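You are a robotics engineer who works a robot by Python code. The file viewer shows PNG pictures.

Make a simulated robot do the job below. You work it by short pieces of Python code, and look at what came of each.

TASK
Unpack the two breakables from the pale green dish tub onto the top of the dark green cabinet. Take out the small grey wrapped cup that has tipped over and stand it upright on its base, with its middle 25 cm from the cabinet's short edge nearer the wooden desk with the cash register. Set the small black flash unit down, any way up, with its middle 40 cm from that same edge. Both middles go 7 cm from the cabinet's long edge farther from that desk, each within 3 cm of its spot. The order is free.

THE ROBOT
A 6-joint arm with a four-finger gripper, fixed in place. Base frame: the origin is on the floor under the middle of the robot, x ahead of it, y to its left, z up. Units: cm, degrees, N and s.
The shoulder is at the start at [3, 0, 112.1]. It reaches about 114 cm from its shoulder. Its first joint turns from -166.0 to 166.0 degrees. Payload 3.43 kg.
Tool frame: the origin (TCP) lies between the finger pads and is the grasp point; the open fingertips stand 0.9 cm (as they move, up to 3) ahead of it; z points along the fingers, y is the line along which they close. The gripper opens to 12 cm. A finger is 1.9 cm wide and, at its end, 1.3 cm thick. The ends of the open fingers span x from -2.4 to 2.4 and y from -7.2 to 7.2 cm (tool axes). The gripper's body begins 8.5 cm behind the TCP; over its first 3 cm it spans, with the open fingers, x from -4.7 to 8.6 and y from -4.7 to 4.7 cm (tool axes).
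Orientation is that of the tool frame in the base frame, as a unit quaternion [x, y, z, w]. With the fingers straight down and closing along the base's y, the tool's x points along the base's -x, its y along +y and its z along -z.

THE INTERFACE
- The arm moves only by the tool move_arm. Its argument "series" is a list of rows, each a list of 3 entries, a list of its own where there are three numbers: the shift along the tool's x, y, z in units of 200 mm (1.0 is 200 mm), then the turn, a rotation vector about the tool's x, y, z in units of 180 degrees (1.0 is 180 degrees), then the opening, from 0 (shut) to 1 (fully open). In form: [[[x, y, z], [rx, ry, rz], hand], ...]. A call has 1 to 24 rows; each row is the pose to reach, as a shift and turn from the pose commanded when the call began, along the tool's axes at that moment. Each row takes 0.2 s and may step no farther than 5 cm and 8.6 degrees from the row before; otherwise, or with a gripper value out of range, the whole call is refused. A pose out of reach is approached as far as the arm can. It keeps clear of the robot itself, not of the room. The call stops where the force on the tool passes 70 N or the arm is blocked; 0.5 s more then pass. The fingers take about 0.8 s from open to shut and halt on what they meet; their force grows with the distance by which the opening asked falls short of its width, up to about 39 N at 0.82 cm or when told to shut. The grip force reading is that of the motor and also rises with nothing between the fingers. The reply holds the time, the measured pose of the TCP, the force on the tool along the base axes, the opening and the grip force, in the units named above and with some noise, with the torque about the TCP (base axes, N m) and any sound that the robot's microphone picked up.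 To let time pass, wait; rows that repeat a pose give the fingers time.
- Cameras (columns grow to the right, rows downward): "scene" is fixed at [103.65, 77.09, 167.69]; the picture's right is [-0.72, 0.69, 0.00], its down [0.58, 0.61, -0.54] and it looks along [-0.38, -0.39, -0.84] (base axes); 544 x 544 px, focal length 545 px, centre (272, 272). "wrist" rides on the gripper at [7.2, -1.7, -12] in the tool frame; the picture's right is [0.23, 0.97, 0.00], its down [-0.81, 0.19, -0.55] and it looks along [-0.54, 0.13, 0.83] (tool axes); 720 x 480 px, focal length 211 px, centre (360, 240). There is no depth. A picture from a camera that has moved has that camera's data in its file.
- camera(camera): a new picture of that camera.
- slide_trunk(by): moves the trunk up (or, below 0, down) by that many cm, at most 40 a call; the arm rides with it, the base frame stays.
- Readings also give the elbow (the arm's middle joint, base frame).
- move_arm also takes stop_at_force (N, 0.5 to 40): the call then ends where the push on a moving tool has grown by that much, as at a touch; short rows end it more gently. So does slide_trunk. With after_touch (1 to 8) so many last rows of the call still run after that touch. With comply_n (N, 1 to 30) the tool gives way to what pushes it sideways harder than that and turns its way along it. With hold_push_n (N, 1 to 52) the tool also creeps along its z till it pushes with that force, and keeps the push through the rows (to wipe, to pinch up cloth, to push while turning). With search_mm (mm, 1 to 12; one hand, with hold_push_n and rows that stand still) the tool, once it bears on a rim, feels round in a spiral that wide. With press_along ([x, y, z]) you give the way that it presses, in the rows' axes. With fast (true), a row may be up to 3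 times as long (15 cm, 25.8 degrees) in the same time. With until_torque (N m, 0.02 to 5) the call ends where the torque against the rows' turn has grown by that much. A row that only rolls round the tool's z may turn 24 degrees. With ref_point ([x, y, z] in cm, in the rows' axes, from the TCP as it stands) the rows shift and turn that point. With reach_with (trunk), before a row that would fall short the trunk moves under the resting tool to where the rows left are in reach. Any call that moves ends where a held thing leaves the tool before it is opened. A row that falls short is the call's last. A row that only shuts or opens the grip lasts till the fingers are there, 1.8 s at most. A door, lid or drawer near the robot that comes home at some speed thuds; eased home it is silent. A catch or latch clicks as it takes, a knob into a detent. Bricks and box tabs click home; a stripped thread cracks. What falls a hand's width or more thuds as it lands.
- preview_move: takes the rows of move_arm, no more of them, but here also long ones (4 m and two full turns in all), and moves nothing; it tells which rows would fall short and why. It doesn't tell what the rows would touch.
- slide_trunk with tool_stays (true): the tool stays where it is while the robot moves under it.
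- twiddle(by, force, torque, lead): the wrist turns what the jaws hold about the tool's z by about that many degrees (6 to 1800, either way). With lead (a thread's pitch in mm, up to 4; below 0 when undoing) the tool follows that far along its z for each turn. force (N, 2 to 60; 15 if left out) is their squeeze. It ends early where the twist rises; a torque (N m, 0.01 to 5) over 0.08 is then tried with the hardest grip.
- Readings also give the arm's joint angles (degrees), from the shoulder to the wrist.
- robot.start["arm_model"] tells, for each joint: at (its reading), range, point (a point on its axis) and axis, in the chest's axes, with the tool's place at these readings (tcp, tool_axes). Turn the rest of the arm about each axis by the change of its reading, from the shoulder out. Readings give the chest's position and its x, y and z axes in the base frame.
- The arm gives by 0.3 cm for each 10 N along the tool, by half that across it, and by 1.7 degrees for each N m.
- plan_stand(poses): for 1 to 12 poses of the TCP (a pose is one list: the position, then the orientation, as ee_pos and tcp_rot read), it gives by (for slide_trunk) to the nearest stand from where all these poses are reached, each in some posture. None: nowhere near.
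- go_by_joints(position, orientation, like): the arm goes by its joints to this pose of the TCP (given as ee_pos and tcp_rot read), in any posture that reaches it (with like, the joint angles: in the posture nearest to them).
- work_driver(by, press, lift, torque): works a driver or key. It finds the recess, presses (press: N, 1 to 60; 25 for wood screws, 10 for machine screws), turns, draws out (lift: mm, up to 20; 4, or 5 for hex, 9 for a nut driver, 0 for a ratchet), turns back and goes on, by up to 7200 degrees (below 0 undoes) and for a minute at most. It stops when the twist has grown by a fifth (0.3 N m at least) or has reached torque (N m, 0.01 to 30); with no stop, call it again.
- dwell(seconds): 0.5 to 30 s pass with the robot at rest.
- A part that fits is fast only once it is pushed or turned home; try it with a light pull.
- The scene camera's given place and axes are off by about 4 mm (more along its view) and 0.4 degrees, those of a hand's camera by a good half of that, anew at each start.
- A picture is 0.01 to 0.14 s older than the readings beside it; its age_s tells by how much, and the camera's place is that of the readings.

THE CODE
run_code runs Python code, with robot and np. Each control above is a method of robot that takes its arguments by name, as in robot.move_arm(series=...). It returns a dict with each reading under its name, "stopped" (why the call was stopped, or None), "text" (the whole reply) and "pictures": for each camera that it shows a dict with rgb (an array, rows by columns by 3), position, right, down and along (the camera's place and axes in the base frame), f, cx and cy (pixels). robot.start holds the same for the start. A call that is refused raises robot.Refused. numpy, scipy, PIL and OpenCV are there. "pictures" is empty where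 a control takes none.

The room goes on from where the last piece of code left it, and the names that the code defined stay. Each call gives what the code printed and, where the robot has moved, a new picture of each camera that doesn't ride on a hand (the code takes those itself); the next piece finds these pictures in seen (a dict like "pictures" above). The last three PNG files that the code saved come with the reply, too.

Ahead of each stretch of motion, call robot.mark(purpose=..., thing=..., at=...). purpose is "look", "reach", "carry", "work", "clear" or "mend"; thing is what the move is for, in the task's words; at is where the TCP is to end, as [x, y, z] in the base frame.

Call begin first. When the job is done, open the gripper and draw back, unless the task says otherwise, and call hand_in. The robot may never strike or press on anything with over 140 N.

Request:
begin()

```text
The code runs in /workdir/runs/start0.
t: 0.0
ee_pos: [23.83, 40.71, 103.18]
tcp_rot: [0.0, 1.0, -0.001, -0.001]
ft_force: [0.2, 0.3, 0.1]
ft_torque: [0.01, -0.02, 0.02]
opening: 11.96
grip_force: 0.0
joint angles: [-62.9, 9.1, 0.0, 131.5, 0.0, 89.9, 63.0]
elbow: [6.26, 6.05, 153.11]
trunk travel left (down, up): [-10.8, 43.2]
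chest position: [0.07, 0.29, 111.86]
chest axes: [[1.0, -0.0002, -0.0012], [0.0002, 1.0, -0.0022], [0.0012, 0.0022, 1.0]]
at 0 s; pictures: scene
```

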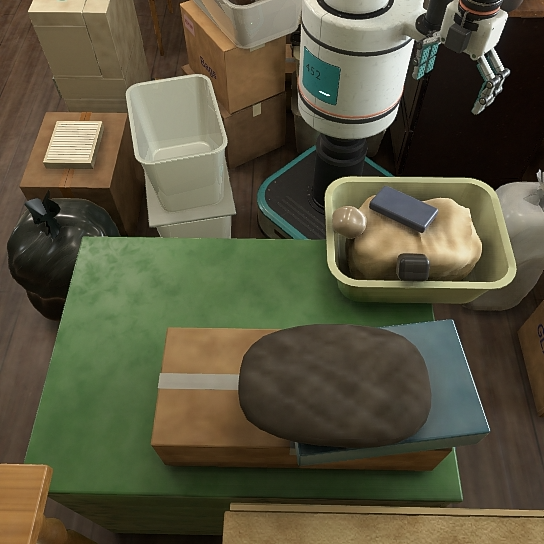

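```python
from PIL import Image
import cv2
print(robot.start.keys())
print(robot.start['arm_model'])
s=robot.camera(camera='scene'); w=robot.camera(camera='wrist')
S=s['pictures']['scene']; W=w['pictures']['wrist']
for k in S:
    if k!='rgb': print(k,S[k],W[k])
Image.fromarray(S['rgb']).resize((1088,1088),Image.LANCZOS).save('s.png')
Image.fromarray(W['rgb']).resize((1440,960),Image.LANCZOS).save('w.png')
Image.fromarray(S['rgb'][160:320,310:530]).resize((1320,960),Image.LANCZOS).save('c.png')
```

```text
dict_keys(['stopped', 'text', 't', 'ee_pos', 'tcp_rot', 'ft_force', 'ft_torque', 'opening', 'grip_force', 'joint angles', 'elbow', 'trunk travel left (down, up)', 'chest position', 'chest axes', 'pictures', 'arm_model'])
{'at': [-62.95, 9.13, 0.0, 131.5, 0.02, 89.93, 62.96], 'range': [[-164.0, 164.0], [-52.0, 84.0], [0.0, 0.0], [28.0, 167.0], [-164.0, 164.0], [-115.0, 115.0], [-172.0, 172.0]], 'point': [[2.89, -0.21, -17.42], [2.87, -0.24, 0.08], [3.75, 1.49, 12.4], [5.82, 5.54, 41.17], [18.93, 31.21, 15.79], [23.48, 40.12, 15.82], [23.49, 40.14, 9.32]], 'axis': [[0.0012, 0.0022, -1.0], [0.0, 0.0, 0.0], [0.0, 0.0, 0.0], [0.0, 0.0, 0.0], [0.4548, 0.8906, 0.0025], [-0.8906, 0.4548, 0.0003], [0.0014, 0.0034, -1.0]], 'slides': [False, False, False, False, False, False, False], 'tcp': [23.51, 40.2, -8.48], 'tool_axes': [[-1.0, 0.0002, -0.0014], [0.0002, 1.0, 0.0034], [0.0014, 0.0034, -1.0]]}
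position [103.65  77.09 167.69] [ 16.65  38.87 115.07]
right [-0.7232  0.6907  0.    ] [-0.2289  0.9734 -0.0016]
down [ 0.5798  0.6071 -0.5433] [0.8115 0.1918 0.5519]
along [-0.3752 -0.3929 -0.8395] [ 0.5376  0.125  -0.8339]
f 544.7 210.9
cx 272.0 360.0
cy 272.0 240.0
age_s 0.017 0.047
at 0 s; pictures: s.png, w.png, c.png
```

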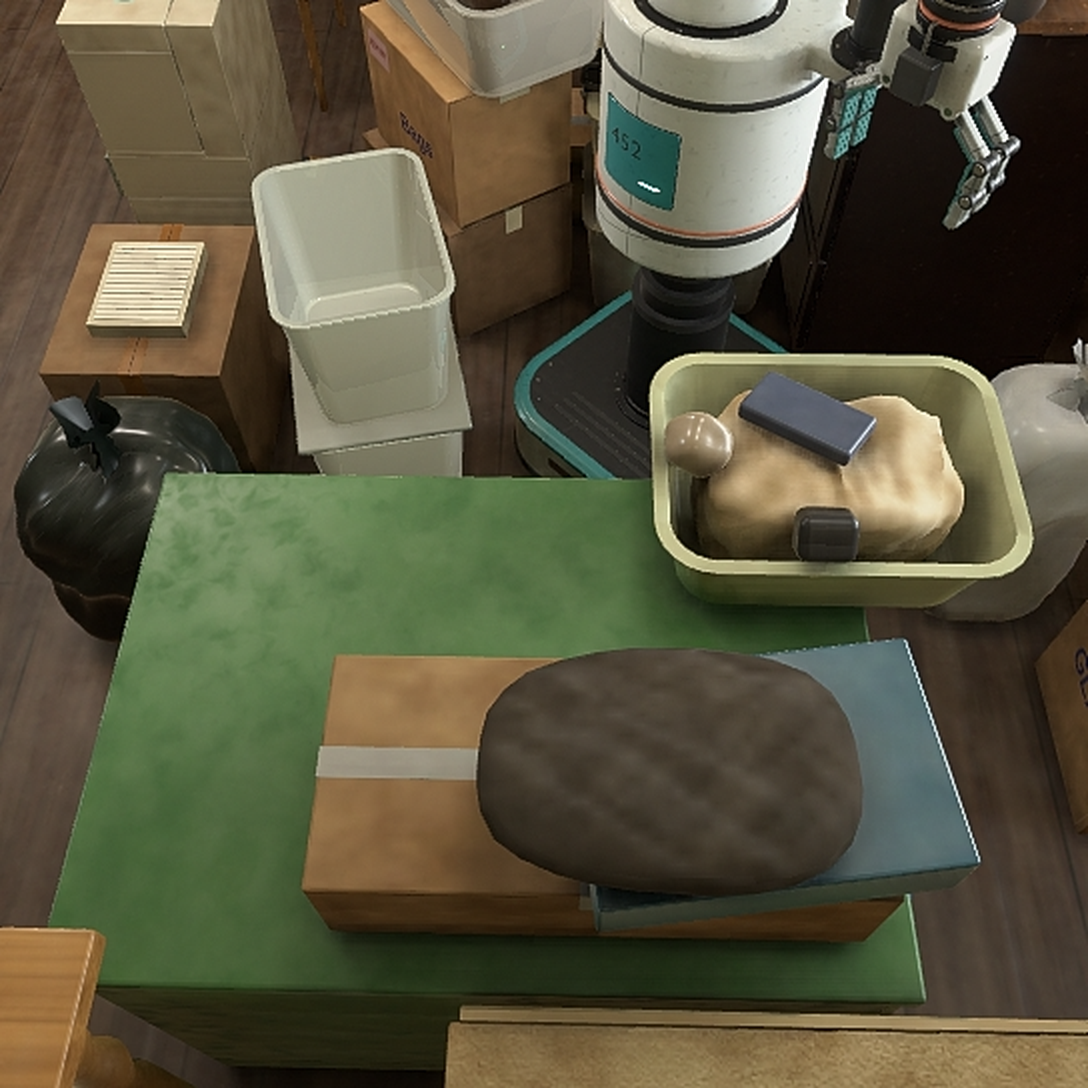

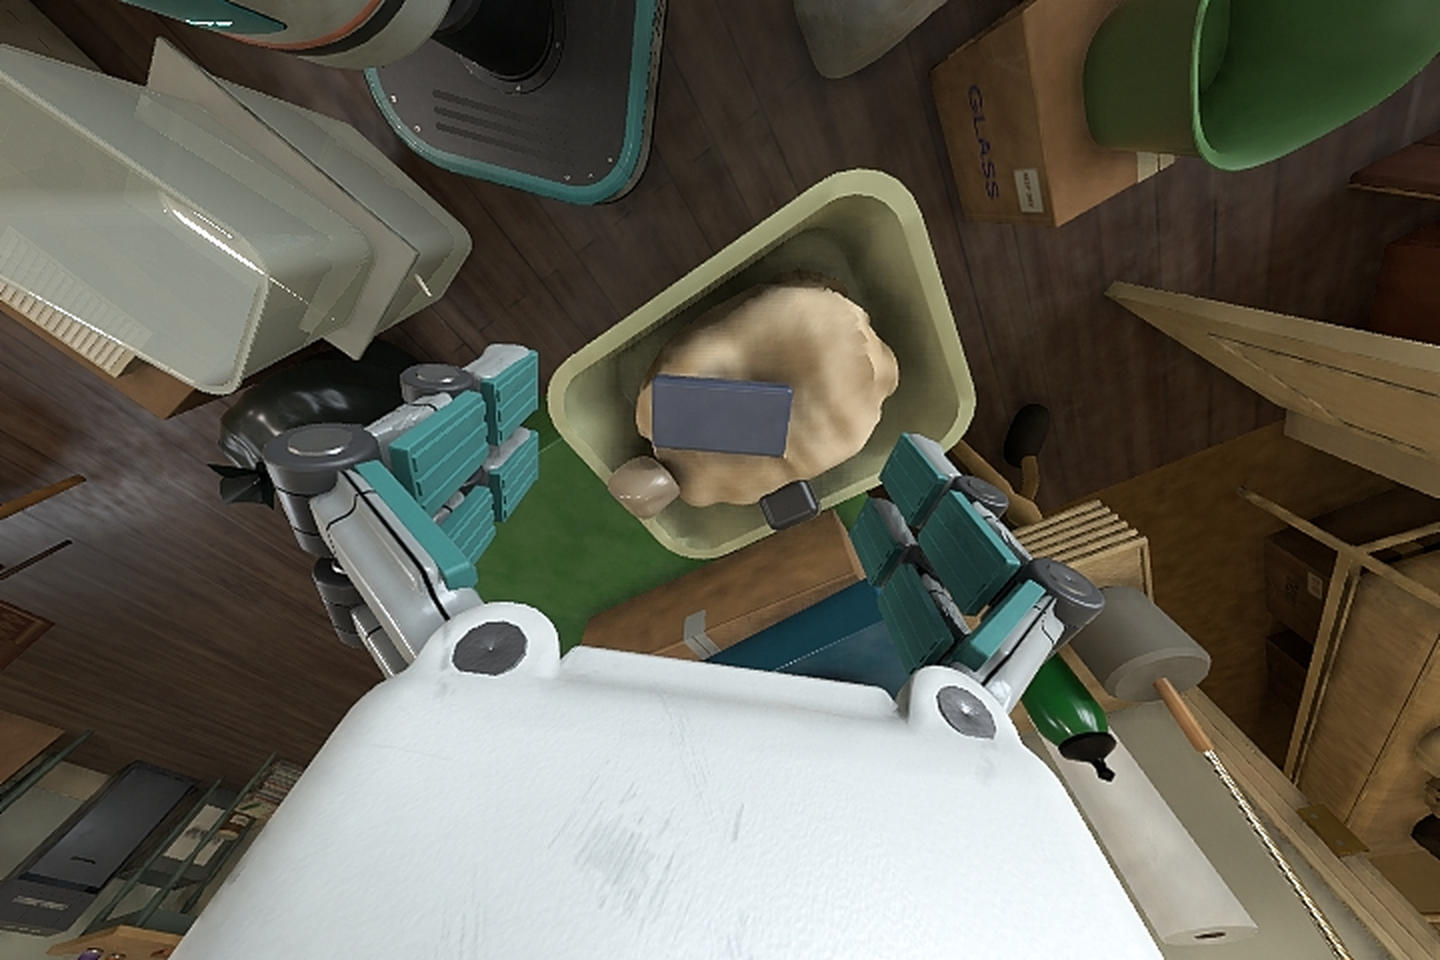

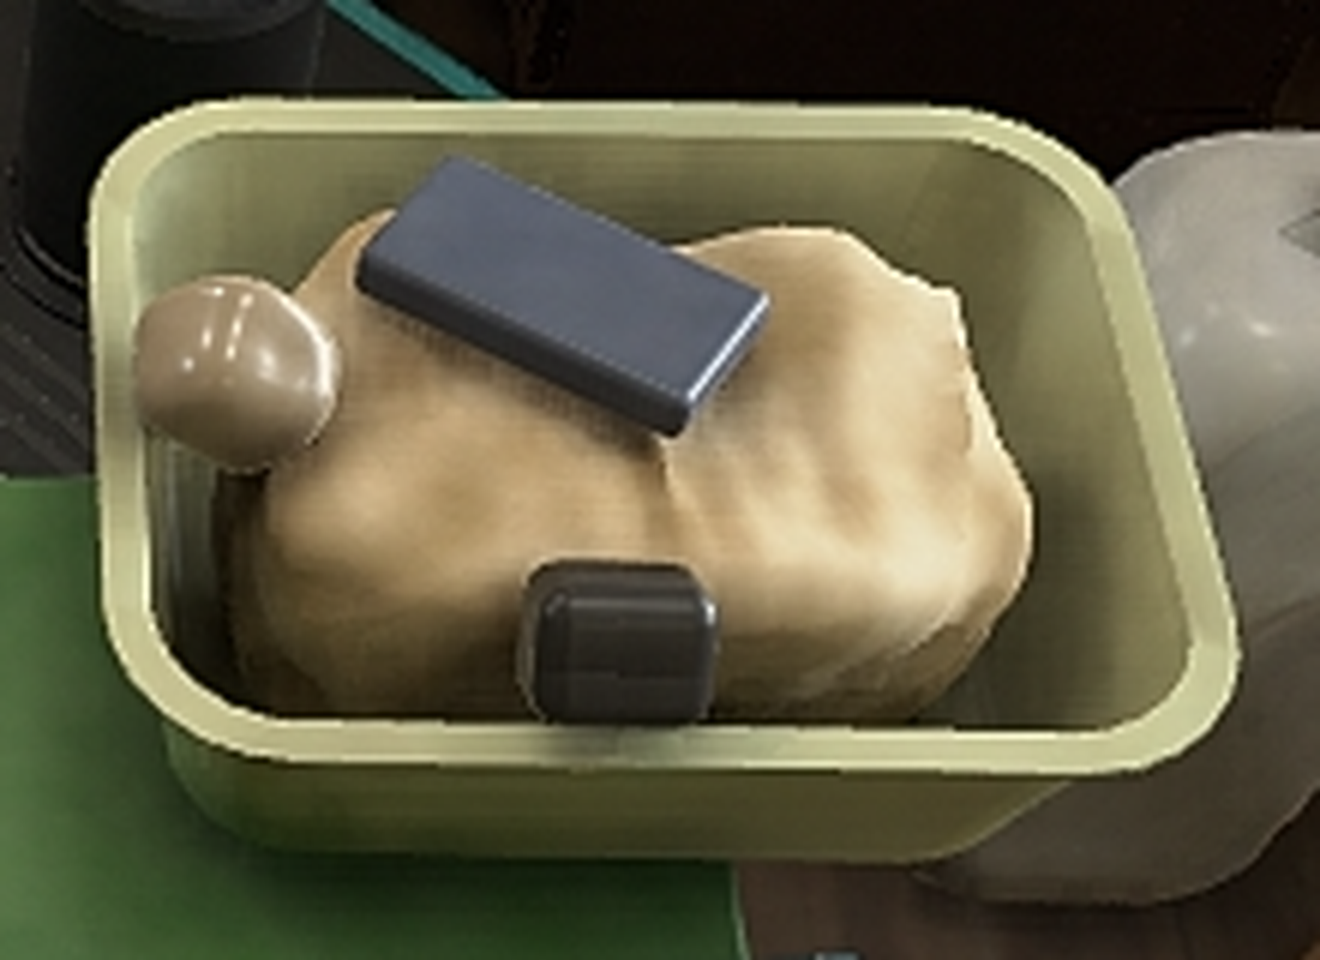

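```python
def ray(P,u,v):
    d=np.array(P['along'])+np.array(P['right'])*(u-P['cx'])/P['f']+np.array(P['down'])*(v-P['cy'])/P['f']
    return np.array(P['position'],float),d/np.linalg.norm(d)
def tri(*obs):
    A=np.zeros((3,3));b=np.zeros(3);R=[]
    for P,u,v in obs:
        o,d=ray(P,u,v);M=np.eye(3)-np.outer(d,d);A+=M;b+=M@o;R.append((o,M))
    p=np.linalg.solve(A,b)
    return p,[round(float(np.linalg.norm(M@(p-o))),2) for o,M in R]
def onz(P,u,v,z):
    o,d=ray(P,u,v);return o+d*(z-o[2])/d[2]
def proj(P,p):
    q=np.array(p,float)-np.array(P['position']);z=q@np.array(P['along'])
    return np.stack([P['cx']+P['f']*(q@np.array(P['right']))/z,P['cy']+P['f']*(q@np.array(P['down']))/z],-1)
def crop(P,x0,y0,x1,y1,k,name):
    Image.fromarray(P['rgb'][y0:y1,x0:x1]).resize(((x1-x0)*k,(y1-y0)*k),Image.BICUBIC).save(name)
np.set_printoptions(precision=2,suppress=True)
S0,W0=S,W
print('cup',tri((S,349.5,221.5),(W,322,243.5)))
print('flash',tri((S,413,267),(W,395,252)))
print('slab',tri((S,310+765/6,160+295/6),(W,396.5,193)))
print('slab',tri((S,310+455/6,160+158/6),(W,327,188.5)))
print('slab',tri((S,310+685/6,160+412/6),(W,392.5,229)))
crop(W,260,70,500,290,5,'a.png')
crop(W,0,340,200,480,6,'b.png')
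crop(W,480,200,720,480,4,'c.png')
```

```text
cup (array([43.2 , 36.96, 77.97]), [0.23, 0.23])
flash (array([42.25, 53.08, 77.28]), [0.23, 0.23])
slab (array([28.45, 48.27, 79.38]), [0.06, 0.06])
slab (array([30.72, 36.25, 78.6 ]), [0.18, 0.18])
slab (array([35.2 , 49.7 , 80.18]), [0.12, 0.12])
at 0 s; pictures: a.png, b.png, c.png
```

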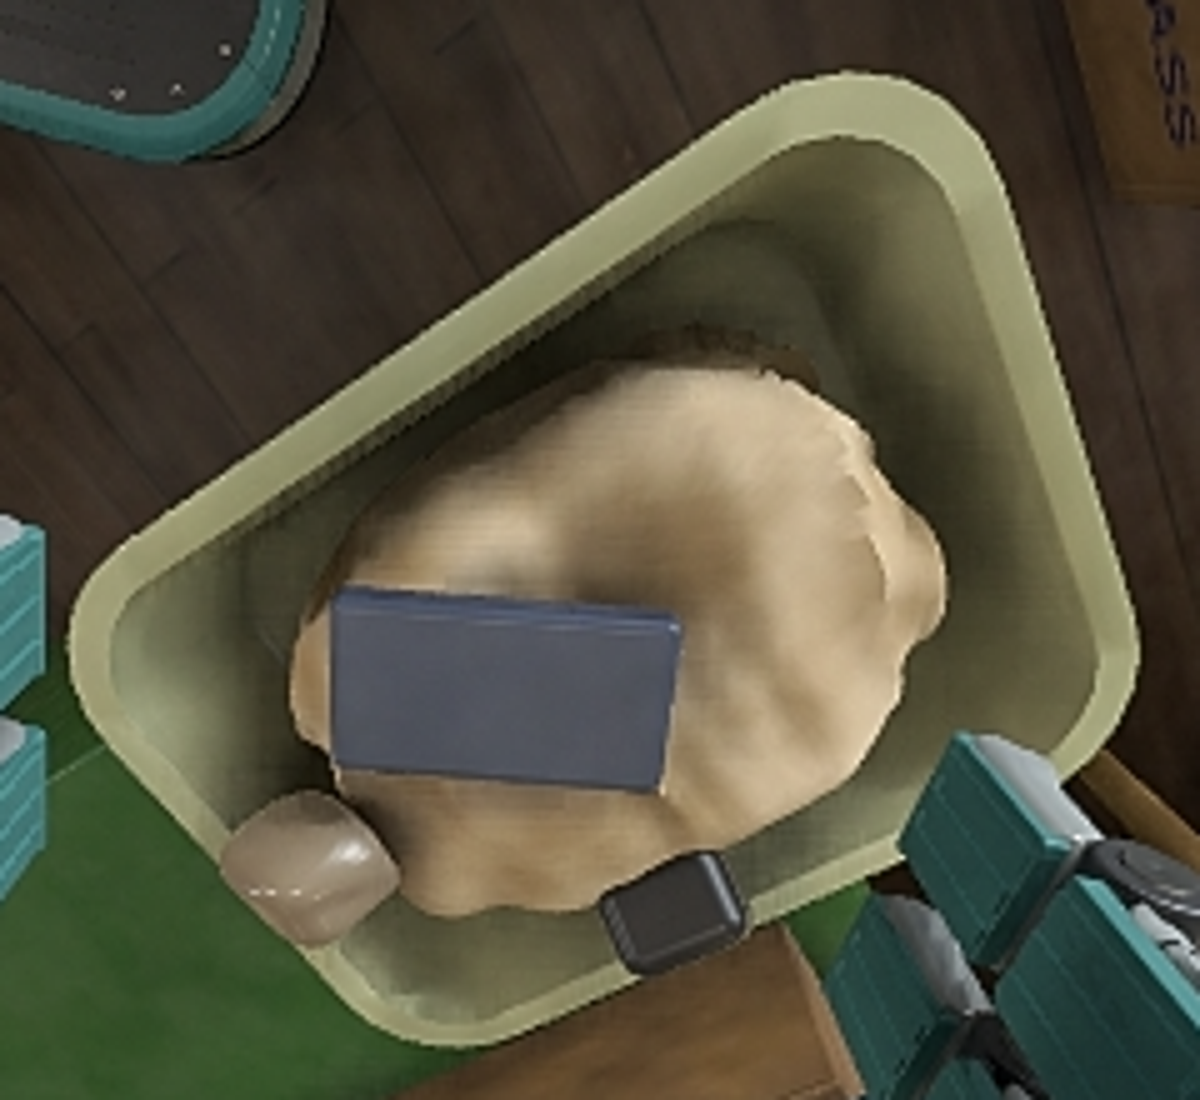

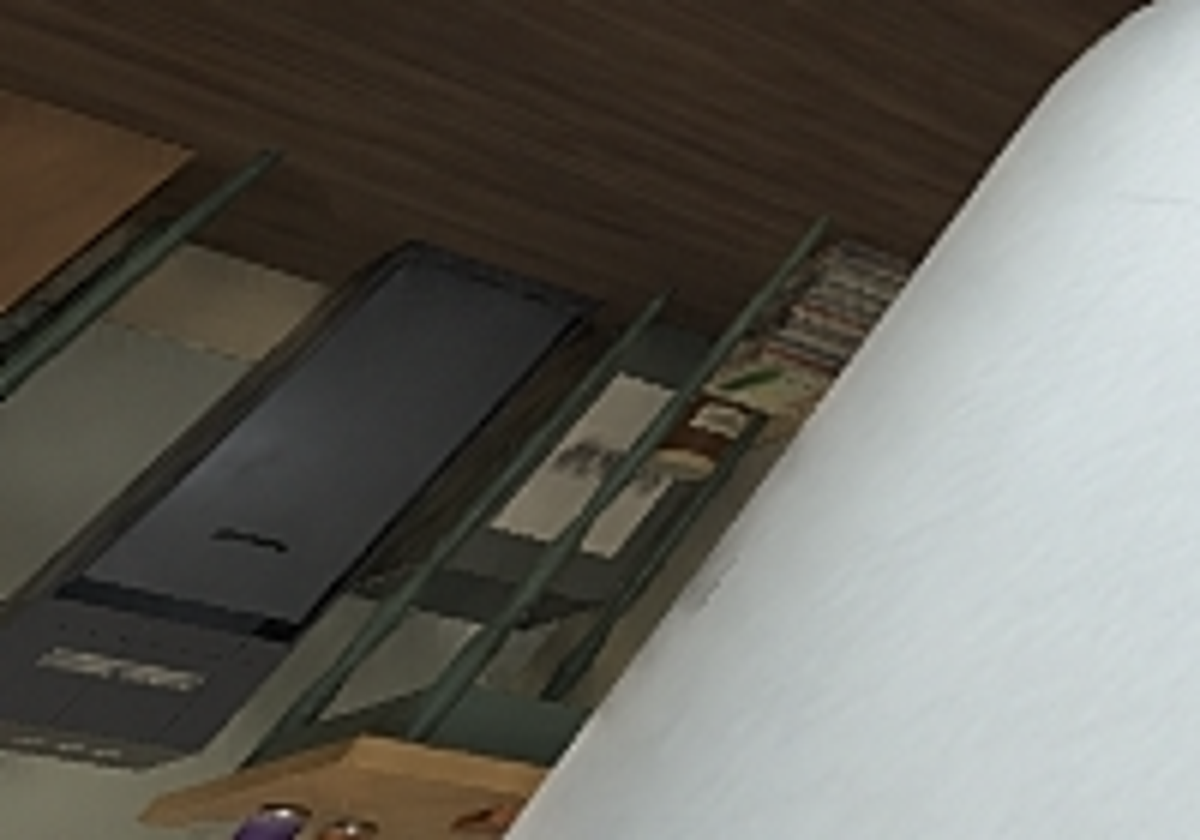

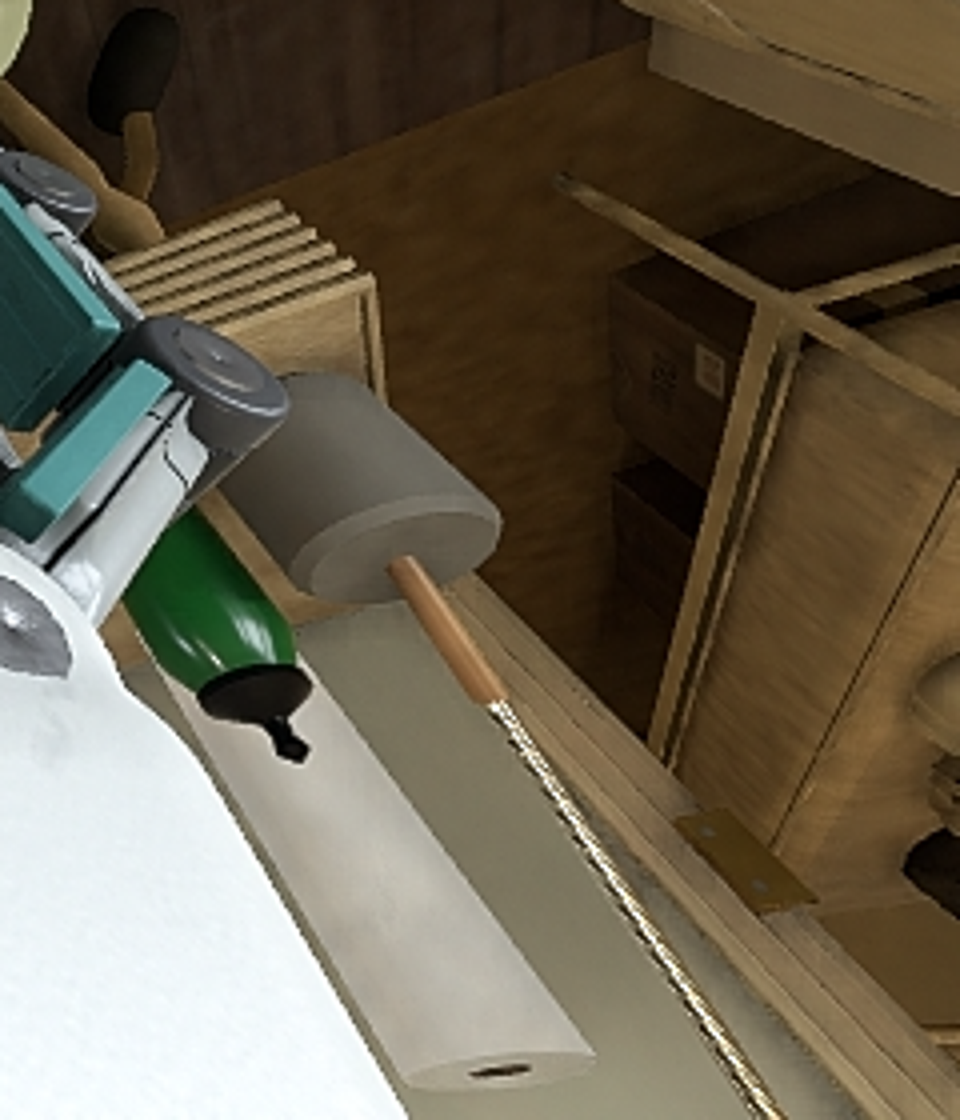

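```python
for z in [55,58,60,62,64,66]:
    A=onz(S,81.5,237,z);B=onz(S,325,240,z);C=onz(S,433.5,305,z);D=onz(S,462.5,501,z);E=onz(S,25,463,z);F=onz(S,50,492.5,z)
    w1=onz(W,270,225.6,z);w2=onz(W,280.5,219.5,z);w3=onz(W,433.5,247,z)
    def dl(p,a,b):
        d=(b-a)[:2];d/=np.linalg.norm(d);q=(p-a)[:2];return d[0]*q[1]-d[1]*q[0]
    print(z,A,B,C,D,E,'res',dl(w1,A,B),dl(w2,A,B),dl(w3,C,D))
for z in [74,76,78,80]:
    a=onz(S,310+250/6,160+98/6,z);b=onz(S,310+930/6,160+103/6,z)
    w1=onz(W,260+130/5,70+538/5,z);w2=onz(W,260+770/5,70+95/5,z)
    a2=onz(S,310+330/6,160+718/6,z);b2=onz(S,310+1060/6,160+732/6,z)
    w3=onz(W,260+520/5,70+1003/5,z);w4=onz(W,260+880/5,70+838/5,z)
    print(z,a,b,dl(w1,a,b),dl(w2,a,b),dl(w3,a2,b2),dl(w4,a2,b2))
crop(S,320,192,380,252,16,'a.png')
crop(W,295,218,349,270,18,'b.png')
crop(S,385,240,445,300,16,'c.png')
```

```text
55 [ 81.31 -17.24  55.  ] [36.72 26.67 55.  ] [32.03 57.54 55.  ] [63.09 88.05 55.  ] [120.72  23.13  55.  ] res -7.759730816941715 -7.936040409382848 -2.837666714799795
58 [ 81.9  -14.72  58.  ] [38.5  28.01 58.  ] [33.93 58.06 58.  ] [64.17 87.76 58.  ] [120.27  24.56  58.  ] res -4.896528430197478 -5.0640328157579155 -1.8583257121499237
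60 [ 82.3  -13.05  60.  ] [39.69 28.9  60.  ] [35.2  58.41 60.  ] [64.89 87.57 60.  ] [119.97  25.52  60.  ] res -2.9877268390346536 -3.1493610866746273 -1.2054317103833565
62 [ 82.69 -11.38  62.  ] [40.88 29.8  62.  ] [36.47 58.76 62.  ] [65.61 87.37 62.  ] [119.66  26.48  62.  ] res -1.0789252478718296 -1.2346893575913427 -0.5525377086167857
64 [83.09 -9.7  64.  ] [42.07 30.69 64.  ] [37.75 59.1  64.  ] [66.33 87.18 64.  ] [119.36  27.44  64.  ] res 0.8298763432910015 0.6799823714919562 0.10035629314978944
66 [83.49 -8.03 66.  ] [43.26 31.59 66.  ] [39.02 59.45 66.  ] [67.05 86.98 66.  ] [119.06  28.4   66.  ] res 2.738677934453815 2.5946541005752337 0.7532502949163602
74 [30.27 26.91 74.  ] [11.53 45.16 74.  ] -1.8605875447182083 -2.3542675659411003 -2.3276535633058577 -2.415974327591443
76 [31.83 27.98 76.  ] [13.5  45.84 76.  ] 0.1359714274068723 -0.333667687011884 0.4781910006823811 0.3941712232137178
78 [33.4  29.05 78.  ] [15.47 46.52 78.  ] 2.132530399531954 1.6869321919173377 3.2840355646706145 3.2043167740188787
80 [34.97 30.13 80.  ] [17.43 47.21 80.  ] 4.129089371657049 3.7075320708465576 6.089880128658843 6.014462324824048
at 0 s; pictures: a.png, b.png, c.png
```

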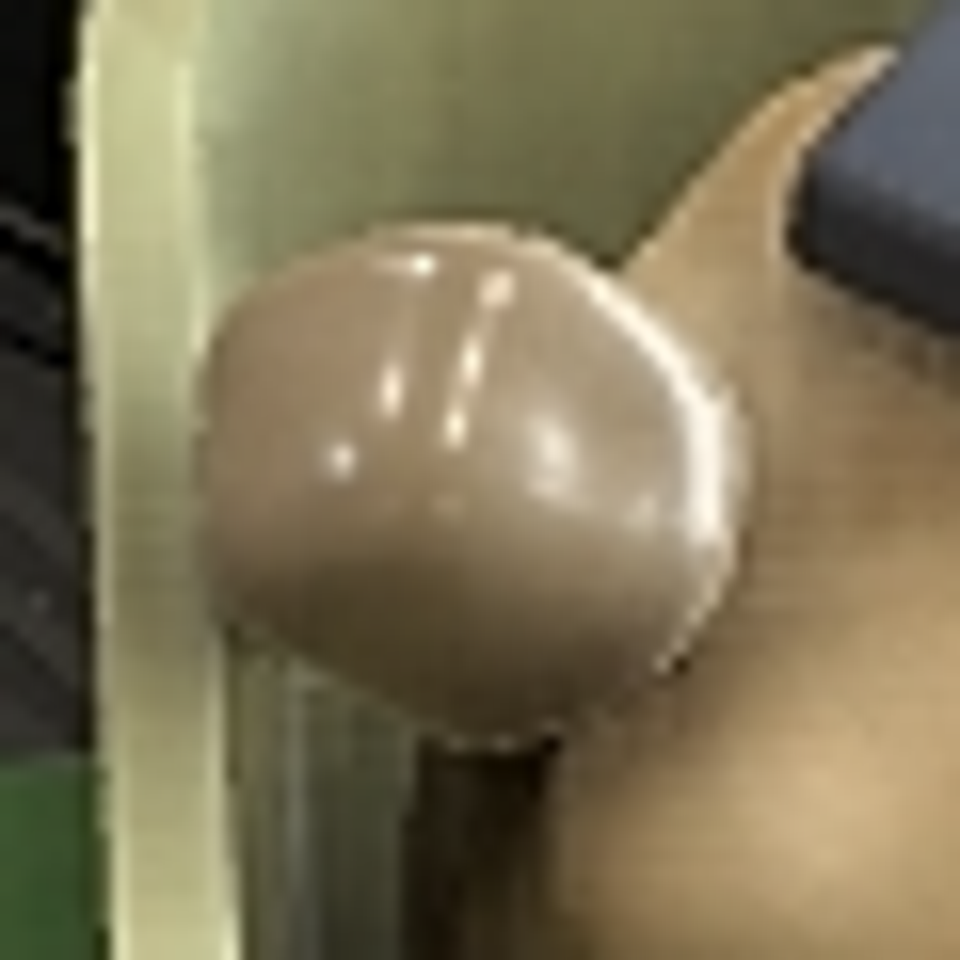

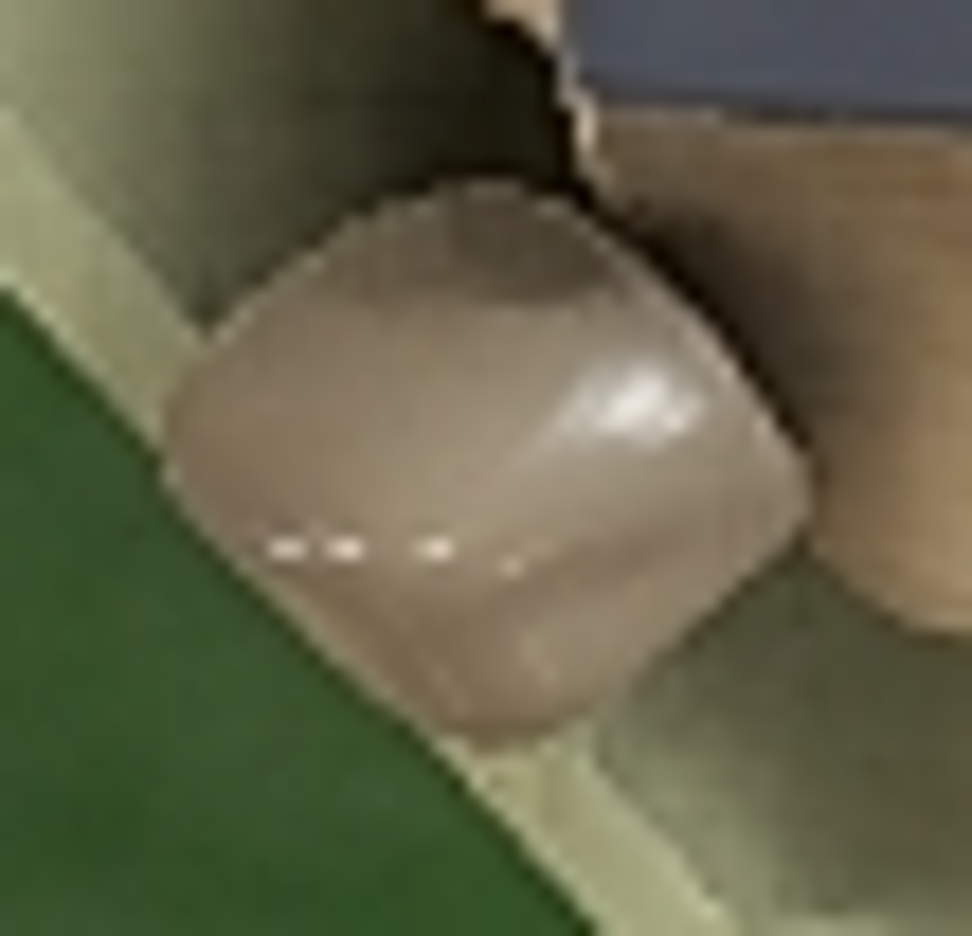

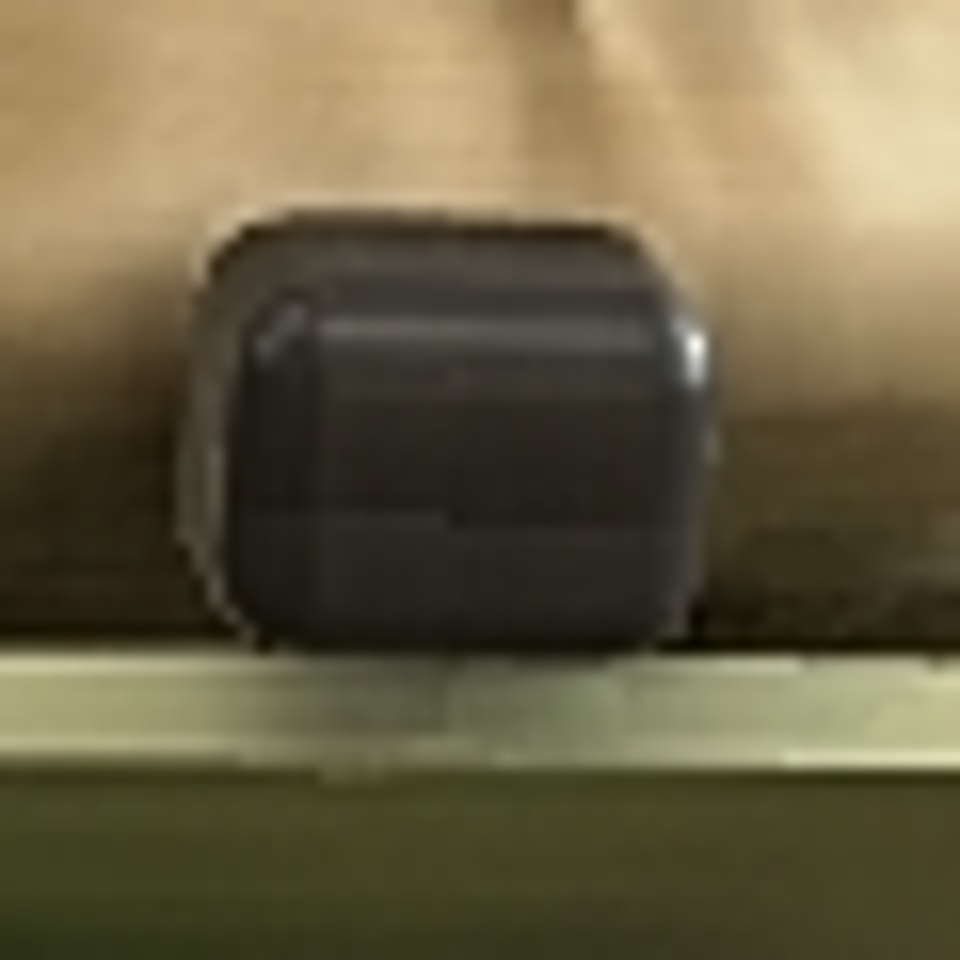

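```python
from scipy.spatial.transform import Rotation as Rot, Slerp
from scipy.interpolate import CubicSpline, PchipInterpolator
ZT=63.3
A=onz(S0,81.5,237,ZT);B=onz(S0,325,240,ZT)
U=(B-A)/np.linalg.norm(B-A);V=np.array([U[1],-U[0],0]);Z=np.array([0,0,1.])
def uv(p):
    p=np.array(p,float);return np.stack([(p-A)@U,(p-A)@V,p[...,2]],-1)
def xyz(u,v,z):
    p=A+u*U+v*V;p[2]=z;return p
print(A,U,V)
print('corners',uv(onz(S0,462.5,501,ZT)),uv(onz(S0,25,463,ZT)),uv(onz(S0,433.5,305,ZT)),uv(onz(S0,50,492.5,ZT)))
print('box bottom',uv(onz(S0,166,465,ZT)),uv(onz(S0,432,470,ZT)))
for z in (72,75,78,81): print(z,'box top',uv(onz(S0,151.5,445,z)),uv(onz(S0,167,328,z)),'blue',uv(onz(S0,452,320,z)),'cush',uv(onz(S0,335,324,z+6)))
print('cup',uv([43.2,36.96,77.97]),'flash',uv([42.25,53.08,77.28]))
print('rim',[uv(onz(S0,310+a/6,160+b/6,76)) for a,b in[(92,300),(135,300),(600,725),(600,768),(600,100),(1190,450)]])
print('desk',uv(onz(S0,50,465,76)))
CMD={'p':np.array(robot.start['ee_pos'],float),'R':Rot.from_quat(robot.start['tcp_rot'])}
def frame(zdir,ydir):
    z=np.array(zdir,float);z/=np.linalg.norm(z);y=np.array(ydir,float);y-=z*(y@z);y/=np.linalg.norm(y)
    return Rot.from_matrix(np.stack([np.cross(y,z),y,z],1))
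HAND={'h':1.0}
def rows_of(poses):
    out=[]
    for p,R,h in poses:
        d=CMD['R'].inv().apply(np.array(p)-CMD['p'])/20
        rv=(CMD['R'].inv()*R).as_rotvec()/np.pi
        out.append([d.tolist(),rv.tolist(),float(np.clip(h,0,1))])
    return out
def path(wps,vmax=3.5,wmax=7.5,nmin=2):
    # wps: list of (p,R,h); smooth path through them, eased at both ends
    P=np.array([CMD['p']]+[w[0] for w in wps],float);Rs=Rot.concatenate([CMD['R']]+[w[1] for w in wps]);H=[HAND['h']]+[w[2] for w in wps]
    seg=[max(np.linalg.norm(P[i+1]-P[i])/vmax,np.degrees((Rs[i].inv()*Rs[i+1]).magnitude())/wmax,1e-3) for i in range(len(wps))]
    T=np.r_[0,np.cumsum(seg)];f=PchipInterpolator(T,P);sl=Slerp(T,Rs)
    n=max(nmin,int(np.ceil(T[-1]+1.5)))
    while True:
        w=np.minimum(1,np.minimum(np.arange(n)+1,n-np.arange(n))/2.5);t=np.clip(np.cumsum(w)/w.sum()*T[-1],0,T[-1])
        ps=np.vstack([P[0],f(t)]);rs=sl(np.r_[0,t])
        if np.linalg.norm(np.diff(ps,axis=0),axis=1).max()<min(4.9,vmax*1.35) and np.degrees((rs[:-1].inv()*rs[1:]).magnitude()).max()<8.5: break
        n+=1
    return [(f(x),sl(x),np.interp(x,T,H)) for x in t]
def show(r):
    print({k:r[k] for k in('stopped','t','ee_pos','tcp_rot','ft_force','ft_torque','opening','grip_force','joint angles')},'uv',uv(r['ee_pos']))
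    for l in r['text'].splitlines():
        if any(x in l.lower() for x in('sound','heard','short','thud')): print('!!',l)
def run(poses,**kw):
    global last
    for i in range(0,len(poses),24):
        ch=poses[i:i+24]
        r=robot.move_arm(series=rows_of(ch),**kw);last=r
        HAND['h']=ch[-1][2]
        if r['stopped']:
            CMD['p']=np.array(r['ee_pos'],float);CMD['R']=Rot.from_quat(r['tcp_rot']);break
        CMD['p']=np.array(ch[-1][0],float);CMD['R']=ch[-1][1]
    show(r);return r
def prev(poses):
    k=max(1,int(np.ceil(len(poses)/24)));ps=poses[::-1][::k][::-1]
    print(len(poses),robot.preview_move(series=rows_of(ps))['text'])
def wpic(name='w.png'):
    P=robot.camera(camera='wrist')['pictures']['wrist']
    if name: Image.fromarray(P['rgb']).resize((1440,960),Image.LANCZOS).save(name)
    return P
Rf=frame(-Z,U)
prev(path([(np.array([41,51.8,90]),Rf,0.78)]))
```

```text
[ 82.95 -10.29  63.3 ] [-0.71  0.7   0.  ] [0.7  0.71 0.  ]
corners [80.46 57.66 63.3 ] [ 0.22 52.26 63.3 ] [81.13 17.33 63.3 ] [ 6.09 57.35 63.3 ]
box bottom [26.49 52.22 63.3 ] [75.76 52.36 63.3 ]
72 box top [25.24 50.95 72.  ] [25.21 28.27 72.  ] blue [81.42 25.64 72.  ] cush [57.48 30.01 78.  ]
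75 box top [25.91 51.76 75.  ] [25.88 29.79 75.  ] blue [80.32 27.24 75.  ] cush [57.12 31.57 81.  ]
78 box top [26.58 52.57 78.  ] [26.55 31.31 78.  ] blue [79.23 28.85 78.  ] cush [56.75 33.14 84.  ]
81 box top [27.25 53.38 81.  ] [27.22 32.83 81.  ] blue [78.14 30.45 81.  ] cush [56.39 34.7  87.  ]
cup [61.48  5.77 77.97] flash [73.46 16.59 77.28]
rim [array([56.95,  1.29, 76.  ]), array([58.5 ,  1.27, 76.  ]), array([73.06, 19.12, 76.  ]), array([72.86, 20.79, 76.  ]), array([76.46, -8.7 , 76.  ]), array([95.07,  7.46, 76.  ])]
desk [10.02 55.5  76.  ]
9 would fall short: row 1, 2, 3, 4, 5, 6, 7, 8, 9 (row 1: the arm would meet the robot's body; short by 0.7 cm and 1.0 degrees; another posture of the arm reaches the last pose; with reach_with the robot looks for a place from which the rows are in reach)
at 0 s; pictures: scene
```

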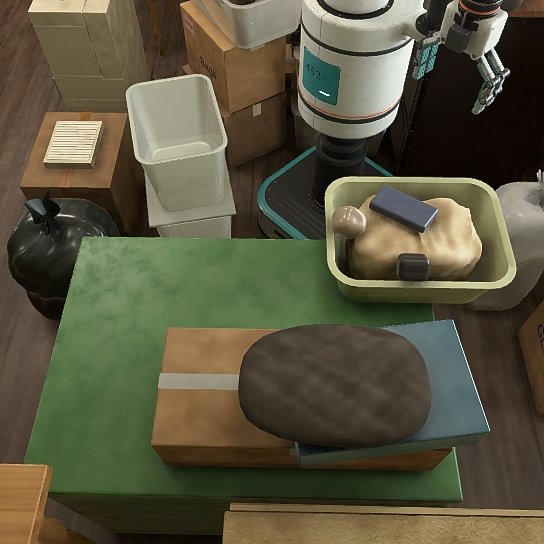

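```python
p0=CMD['p'];R0=CMD['R']
for nm,ps in [('stay',[(p0,R0,1)]),('out',[(p0+[3,3,0],R0,1)]),('down',[(p0+[0,0,-3],R0,1)]),('up',[(p0+[0,0,3],R0,1)]),('x',[(p0+[3,0,0],R0,1)]),('y',[(p0+[0,3,0],R0,1)]),
  ('rot',[(p0,Rf,1)]),('rot-',[(p0,frame(-Z,V),1)]),('noturn',[(np.array([41,51.8,90]),R0,1)]),('turn',[(np.array([41,51.8,90]),Rf,1)])]:
    print(nm,end=' ');prev(ps)
print(rows_of(path([(np.array([41,51.8,90]),Rf,0.78)]))[:2])
```

```text
stay 1 every row is in reach
out 1 would fall short: row 1 (row 1: the arm would meet the robot's body; short by 3.5 cm and 0.0 degrees; the last pose is in reach with the trunk moved by 15.0 cm; with reach_with the robot looks for a place from which the rows are in reach)
down 1 would fall short: row 1 (row 1: the arm would meet the robot's body; short by 2.1 cm and 0.0 degrees; the last pose is in reach with the trunk moved by -5.0 cm; with reach_with the robot looks for a place from which the rows are in reach)
up 1 every row is in reach
x 1 would fall short: row 1 (row 1: the arm would meet the robot's body; short by 1.4 cm and 0.0 degrees; the last pose is in reach with the trunk moved by -5.0 cm; with reach_with the robot looks for a place from which the rows are in reach)
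y 1 would fall short: row 1 (row 1: the arm would meet the robot's body; short by 2.0 cm and 0.0 degrees; the last pose is in reach with the trunk moved by 15.0 cm; with reach_with the robot looks for a place from which the rows are in reach)
rot 1 every row is in reach
rot- 1 every row is in reach
noturn 1 would fall short: row 1 (row 1: the arm would meet the robot's body; short by 23.7 cm and 0.0 degrees; another posture of the arm reaches the last pose; with reach_with the robot looks for a place from which the rows are in reach)
turn 1 would fall short: row 1 (row 1: the arm would meet the robot's body; short by 23.7 cm and 44.0 degrees; another posture of the arm reaches the last pose; with reach_with the robot looks for a place from which the rows are in reach)
[[[-0.04647649574971126, 0.030044063317278814, 0.03546872268417646], [-1.8942526721679472e-05, -4.623509535222089e-05, -0.013646284315270672], 0.9881081081081081], [[-0.1394294872491336, 0.09013218995183644, 0.10640616805252864], [-5.682758016503884e-05, -0.00013870528605666285, -0.040938852945812], 0.9643243243243244]]
at 0 s; pictures: scene
```

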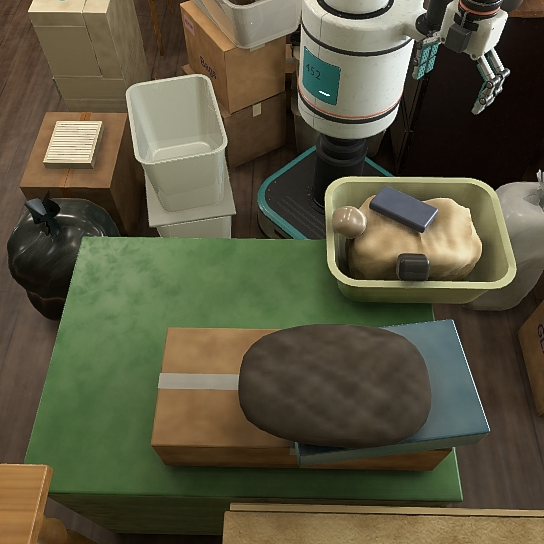

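```python
def pol(az,r,z): return np.array([3+r*np.cos(np.radians(az)),r*np.sin(np.radians(az)),z])
print(onz(S0,430,28,90),onz(S0,430,28,95))
for az in (60,57,54,50,45,40,30):
    ps=[(pol(az,45,104),R0,1),(pol(az,50,103),R0,1),(pol(az,55,100),Rf,1),(pol(az,60,95),Rf,1),(pol(az,65,90),Rf,1),(pol(az,66,84),Rf,1),(pol(az,66,78),Rf,1)]
    print(az,end=' ');prev(ps)
print(robot.plan_stand(poses=[[42.2,53,78]+Rf.as_quat().tolist()])['text'])
```

```text
[-6.44 16.55 90.  ] [ 0.65 20.45 95.  ]
60 7 would fall short: row 2, 3, 4, 5, 6, 7 (row 2: the arm would meet the robot's body; short by 3.3 cm and 0.0 degrees; another posture of the arm reaches the last pose; with reach_with the robot looks for a place from which the rows are in reach)
57 7 would fall short: row 2, 3, 4, 5, 6, 7 (row 2: the arm would meet the robot's body; short by 3.4 cm and 0.0 degrees; another posture of the arm reaches the last pose; with reach_with the robot looks for a place from which the rows are in reach)
54 7 would fall short: row 2, 3, 4, 5, 6, 7 (row 2: the arm would meet the robot's body; short by 3.7 cm and 0.0 degrees; another posture of the arm reaches the last pose; with reach_with the robot looks for a place from which the rows are in reach)
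50 7 would fall short: row 2, 3, 4, 5, 6, 7 (row 2: the arm would meet the robot's body; short by 3.6 cm and 0.0 degrees; another posture of the arm reaches the last pose; with reach_with the robot looks for a place from which the rows are in reach)
45 7 would fall short: row 2, 3, 4, 5, 6, 7 (row 2: the arm would meet the robot's body; short by 3.5 cm and 0.0 degrees; another posture of the arm reaches the last pose; with reach_with the robot looks for a place from which the rows are in reach)
40 7 would fall short: row 2, 3, 4, 5, 6, 7 (row 2: the arm would meet the robot's body; short by 2.7 cm and 0.0 degrees; another posture of the arm reaches the last pose; with reach_with the robot looks for a place from which the rows are in reach)
30 7 every row is in reach
by: 0.0
at 0 s; pictures: scene
```

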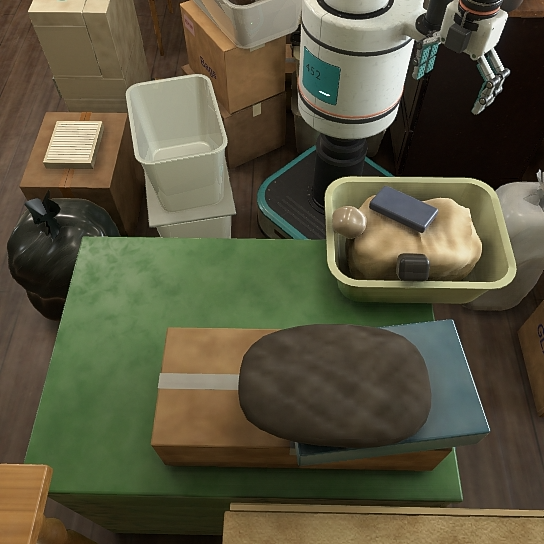

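```python
def q12(p,R):
    w=np.array(p)-R.apply([0,0,24.3])-np.array([3,0,112.0]);r=np.hypot(w[0],w[1]);d=np.hypot(r,w[2])
    a=np.degrees(np.arccos((41.6**2+d*d-46.35**2)/(2*41.6*d)))
    return np.degrees(np.arctan2(w[1],w[0])),90-a-np.degrees(np.arctan2(w[2],r))
print(q12(p0,R0))
import re
def firstbad(ps):
    t=robot.preview_move(series=rows_of(ps))['text']
    m=re.search(r'row (\d+)',t);return int(m.group(1))-1 if m else None
for r,z in [(47,103),(48,103),(50,103),(53,102),(56,100),(59,98),(62,96),(64,94),(65,92),(65,90),(66,86),(66,79)]:
    azs=list(range(30,70,2))
    ps=[(pol(45,45,104),R0,1),(pol(28,45,104),R0,1),(pol(28,r,z),R0,1)]+[(pol(a,r,z),R0,1) for a in azs]
    b=firstbad(ps)
    print(r,z,'q2',round(q12(pol(30,r,z),R0)[1],1),'blocked at',None if b is None else (azs[b-3] if b>=3 else ('early',b)))
```

```text
(np.float64(62.876197914914904), np.float64(9.8224916518442))
47 103 q2 11.6 blocked at 42
48 103 q2 12.8 blocked at 38
50 103 q2 15.2 blocked at 38
53 102 q2 19.6 blocked at 42
56 100 q2 24.7 blocked at 54
59 98 q2 29.7 blocked at 64
62 96 q2 34.6 blocked at None
64 94 q2 38.5 blocked at None
65 92 q2 41.2 blocked at None
65 90 q2 42.8 blocked at None
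66 86 q2 47.4 blocked at None
66 79 q2 54.0 blocked at None
at 0 s; pictures: scene
```

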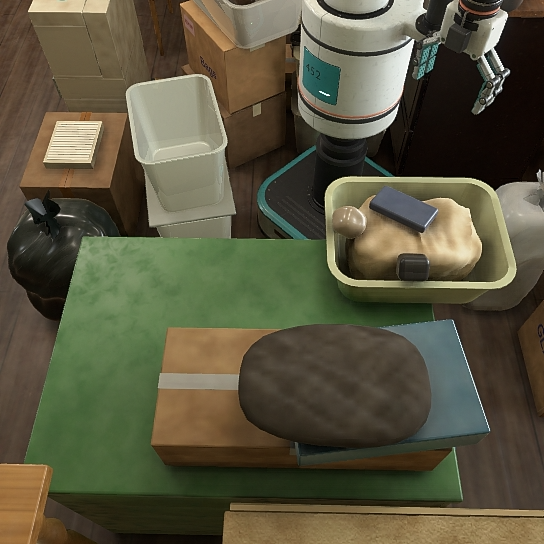

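```python
def yawR(a): return frame(-Z,[np.cos(np.radians(a)),np.sin(np.radians(a)),0])
ps=path([(pol(49,45,103.5),yawR(102),0.95),(pol(36,45.5,103),yawR(115),0.9),(pol(34,49,100),yawR(123),0.85),(pol(40,54,91),Rf,0.8)])
prev(ps)
if firstbad(ps) is None:
    robot.mark(purpose='reach',thing='small black flash unit',at=[42.2,53.0,79.0])
    run(ps);W1=wpic()
    c=proj(W1,[43.2,36.96,77.97]).astype(int);crop(W1,c[0]-60,c[1]-60,c[0]+60,c[1]+60,8,'a.png')
```

```text
13 every row is in reach
{'stopped': None, 't': 3.9, 'ee_pos': [44.04, 34.6, 91.21], 'tcp_rot': [-0.384, 0.923, -0.001, 0.0], 'ft_force': [-0.9, -0.1, -0.9], 'ft_torque': [0.02, -0.04, -0.02], 'opening': 9.53, 'grip_force': 0.0, 'joint angles': [-40.2, 31.7, 0.0, 145.9, -0.1, 89.9, -5.0]} uv [59.22  4.68 91.21]
at 4 s; pictures: scene, w.png, a.png
```

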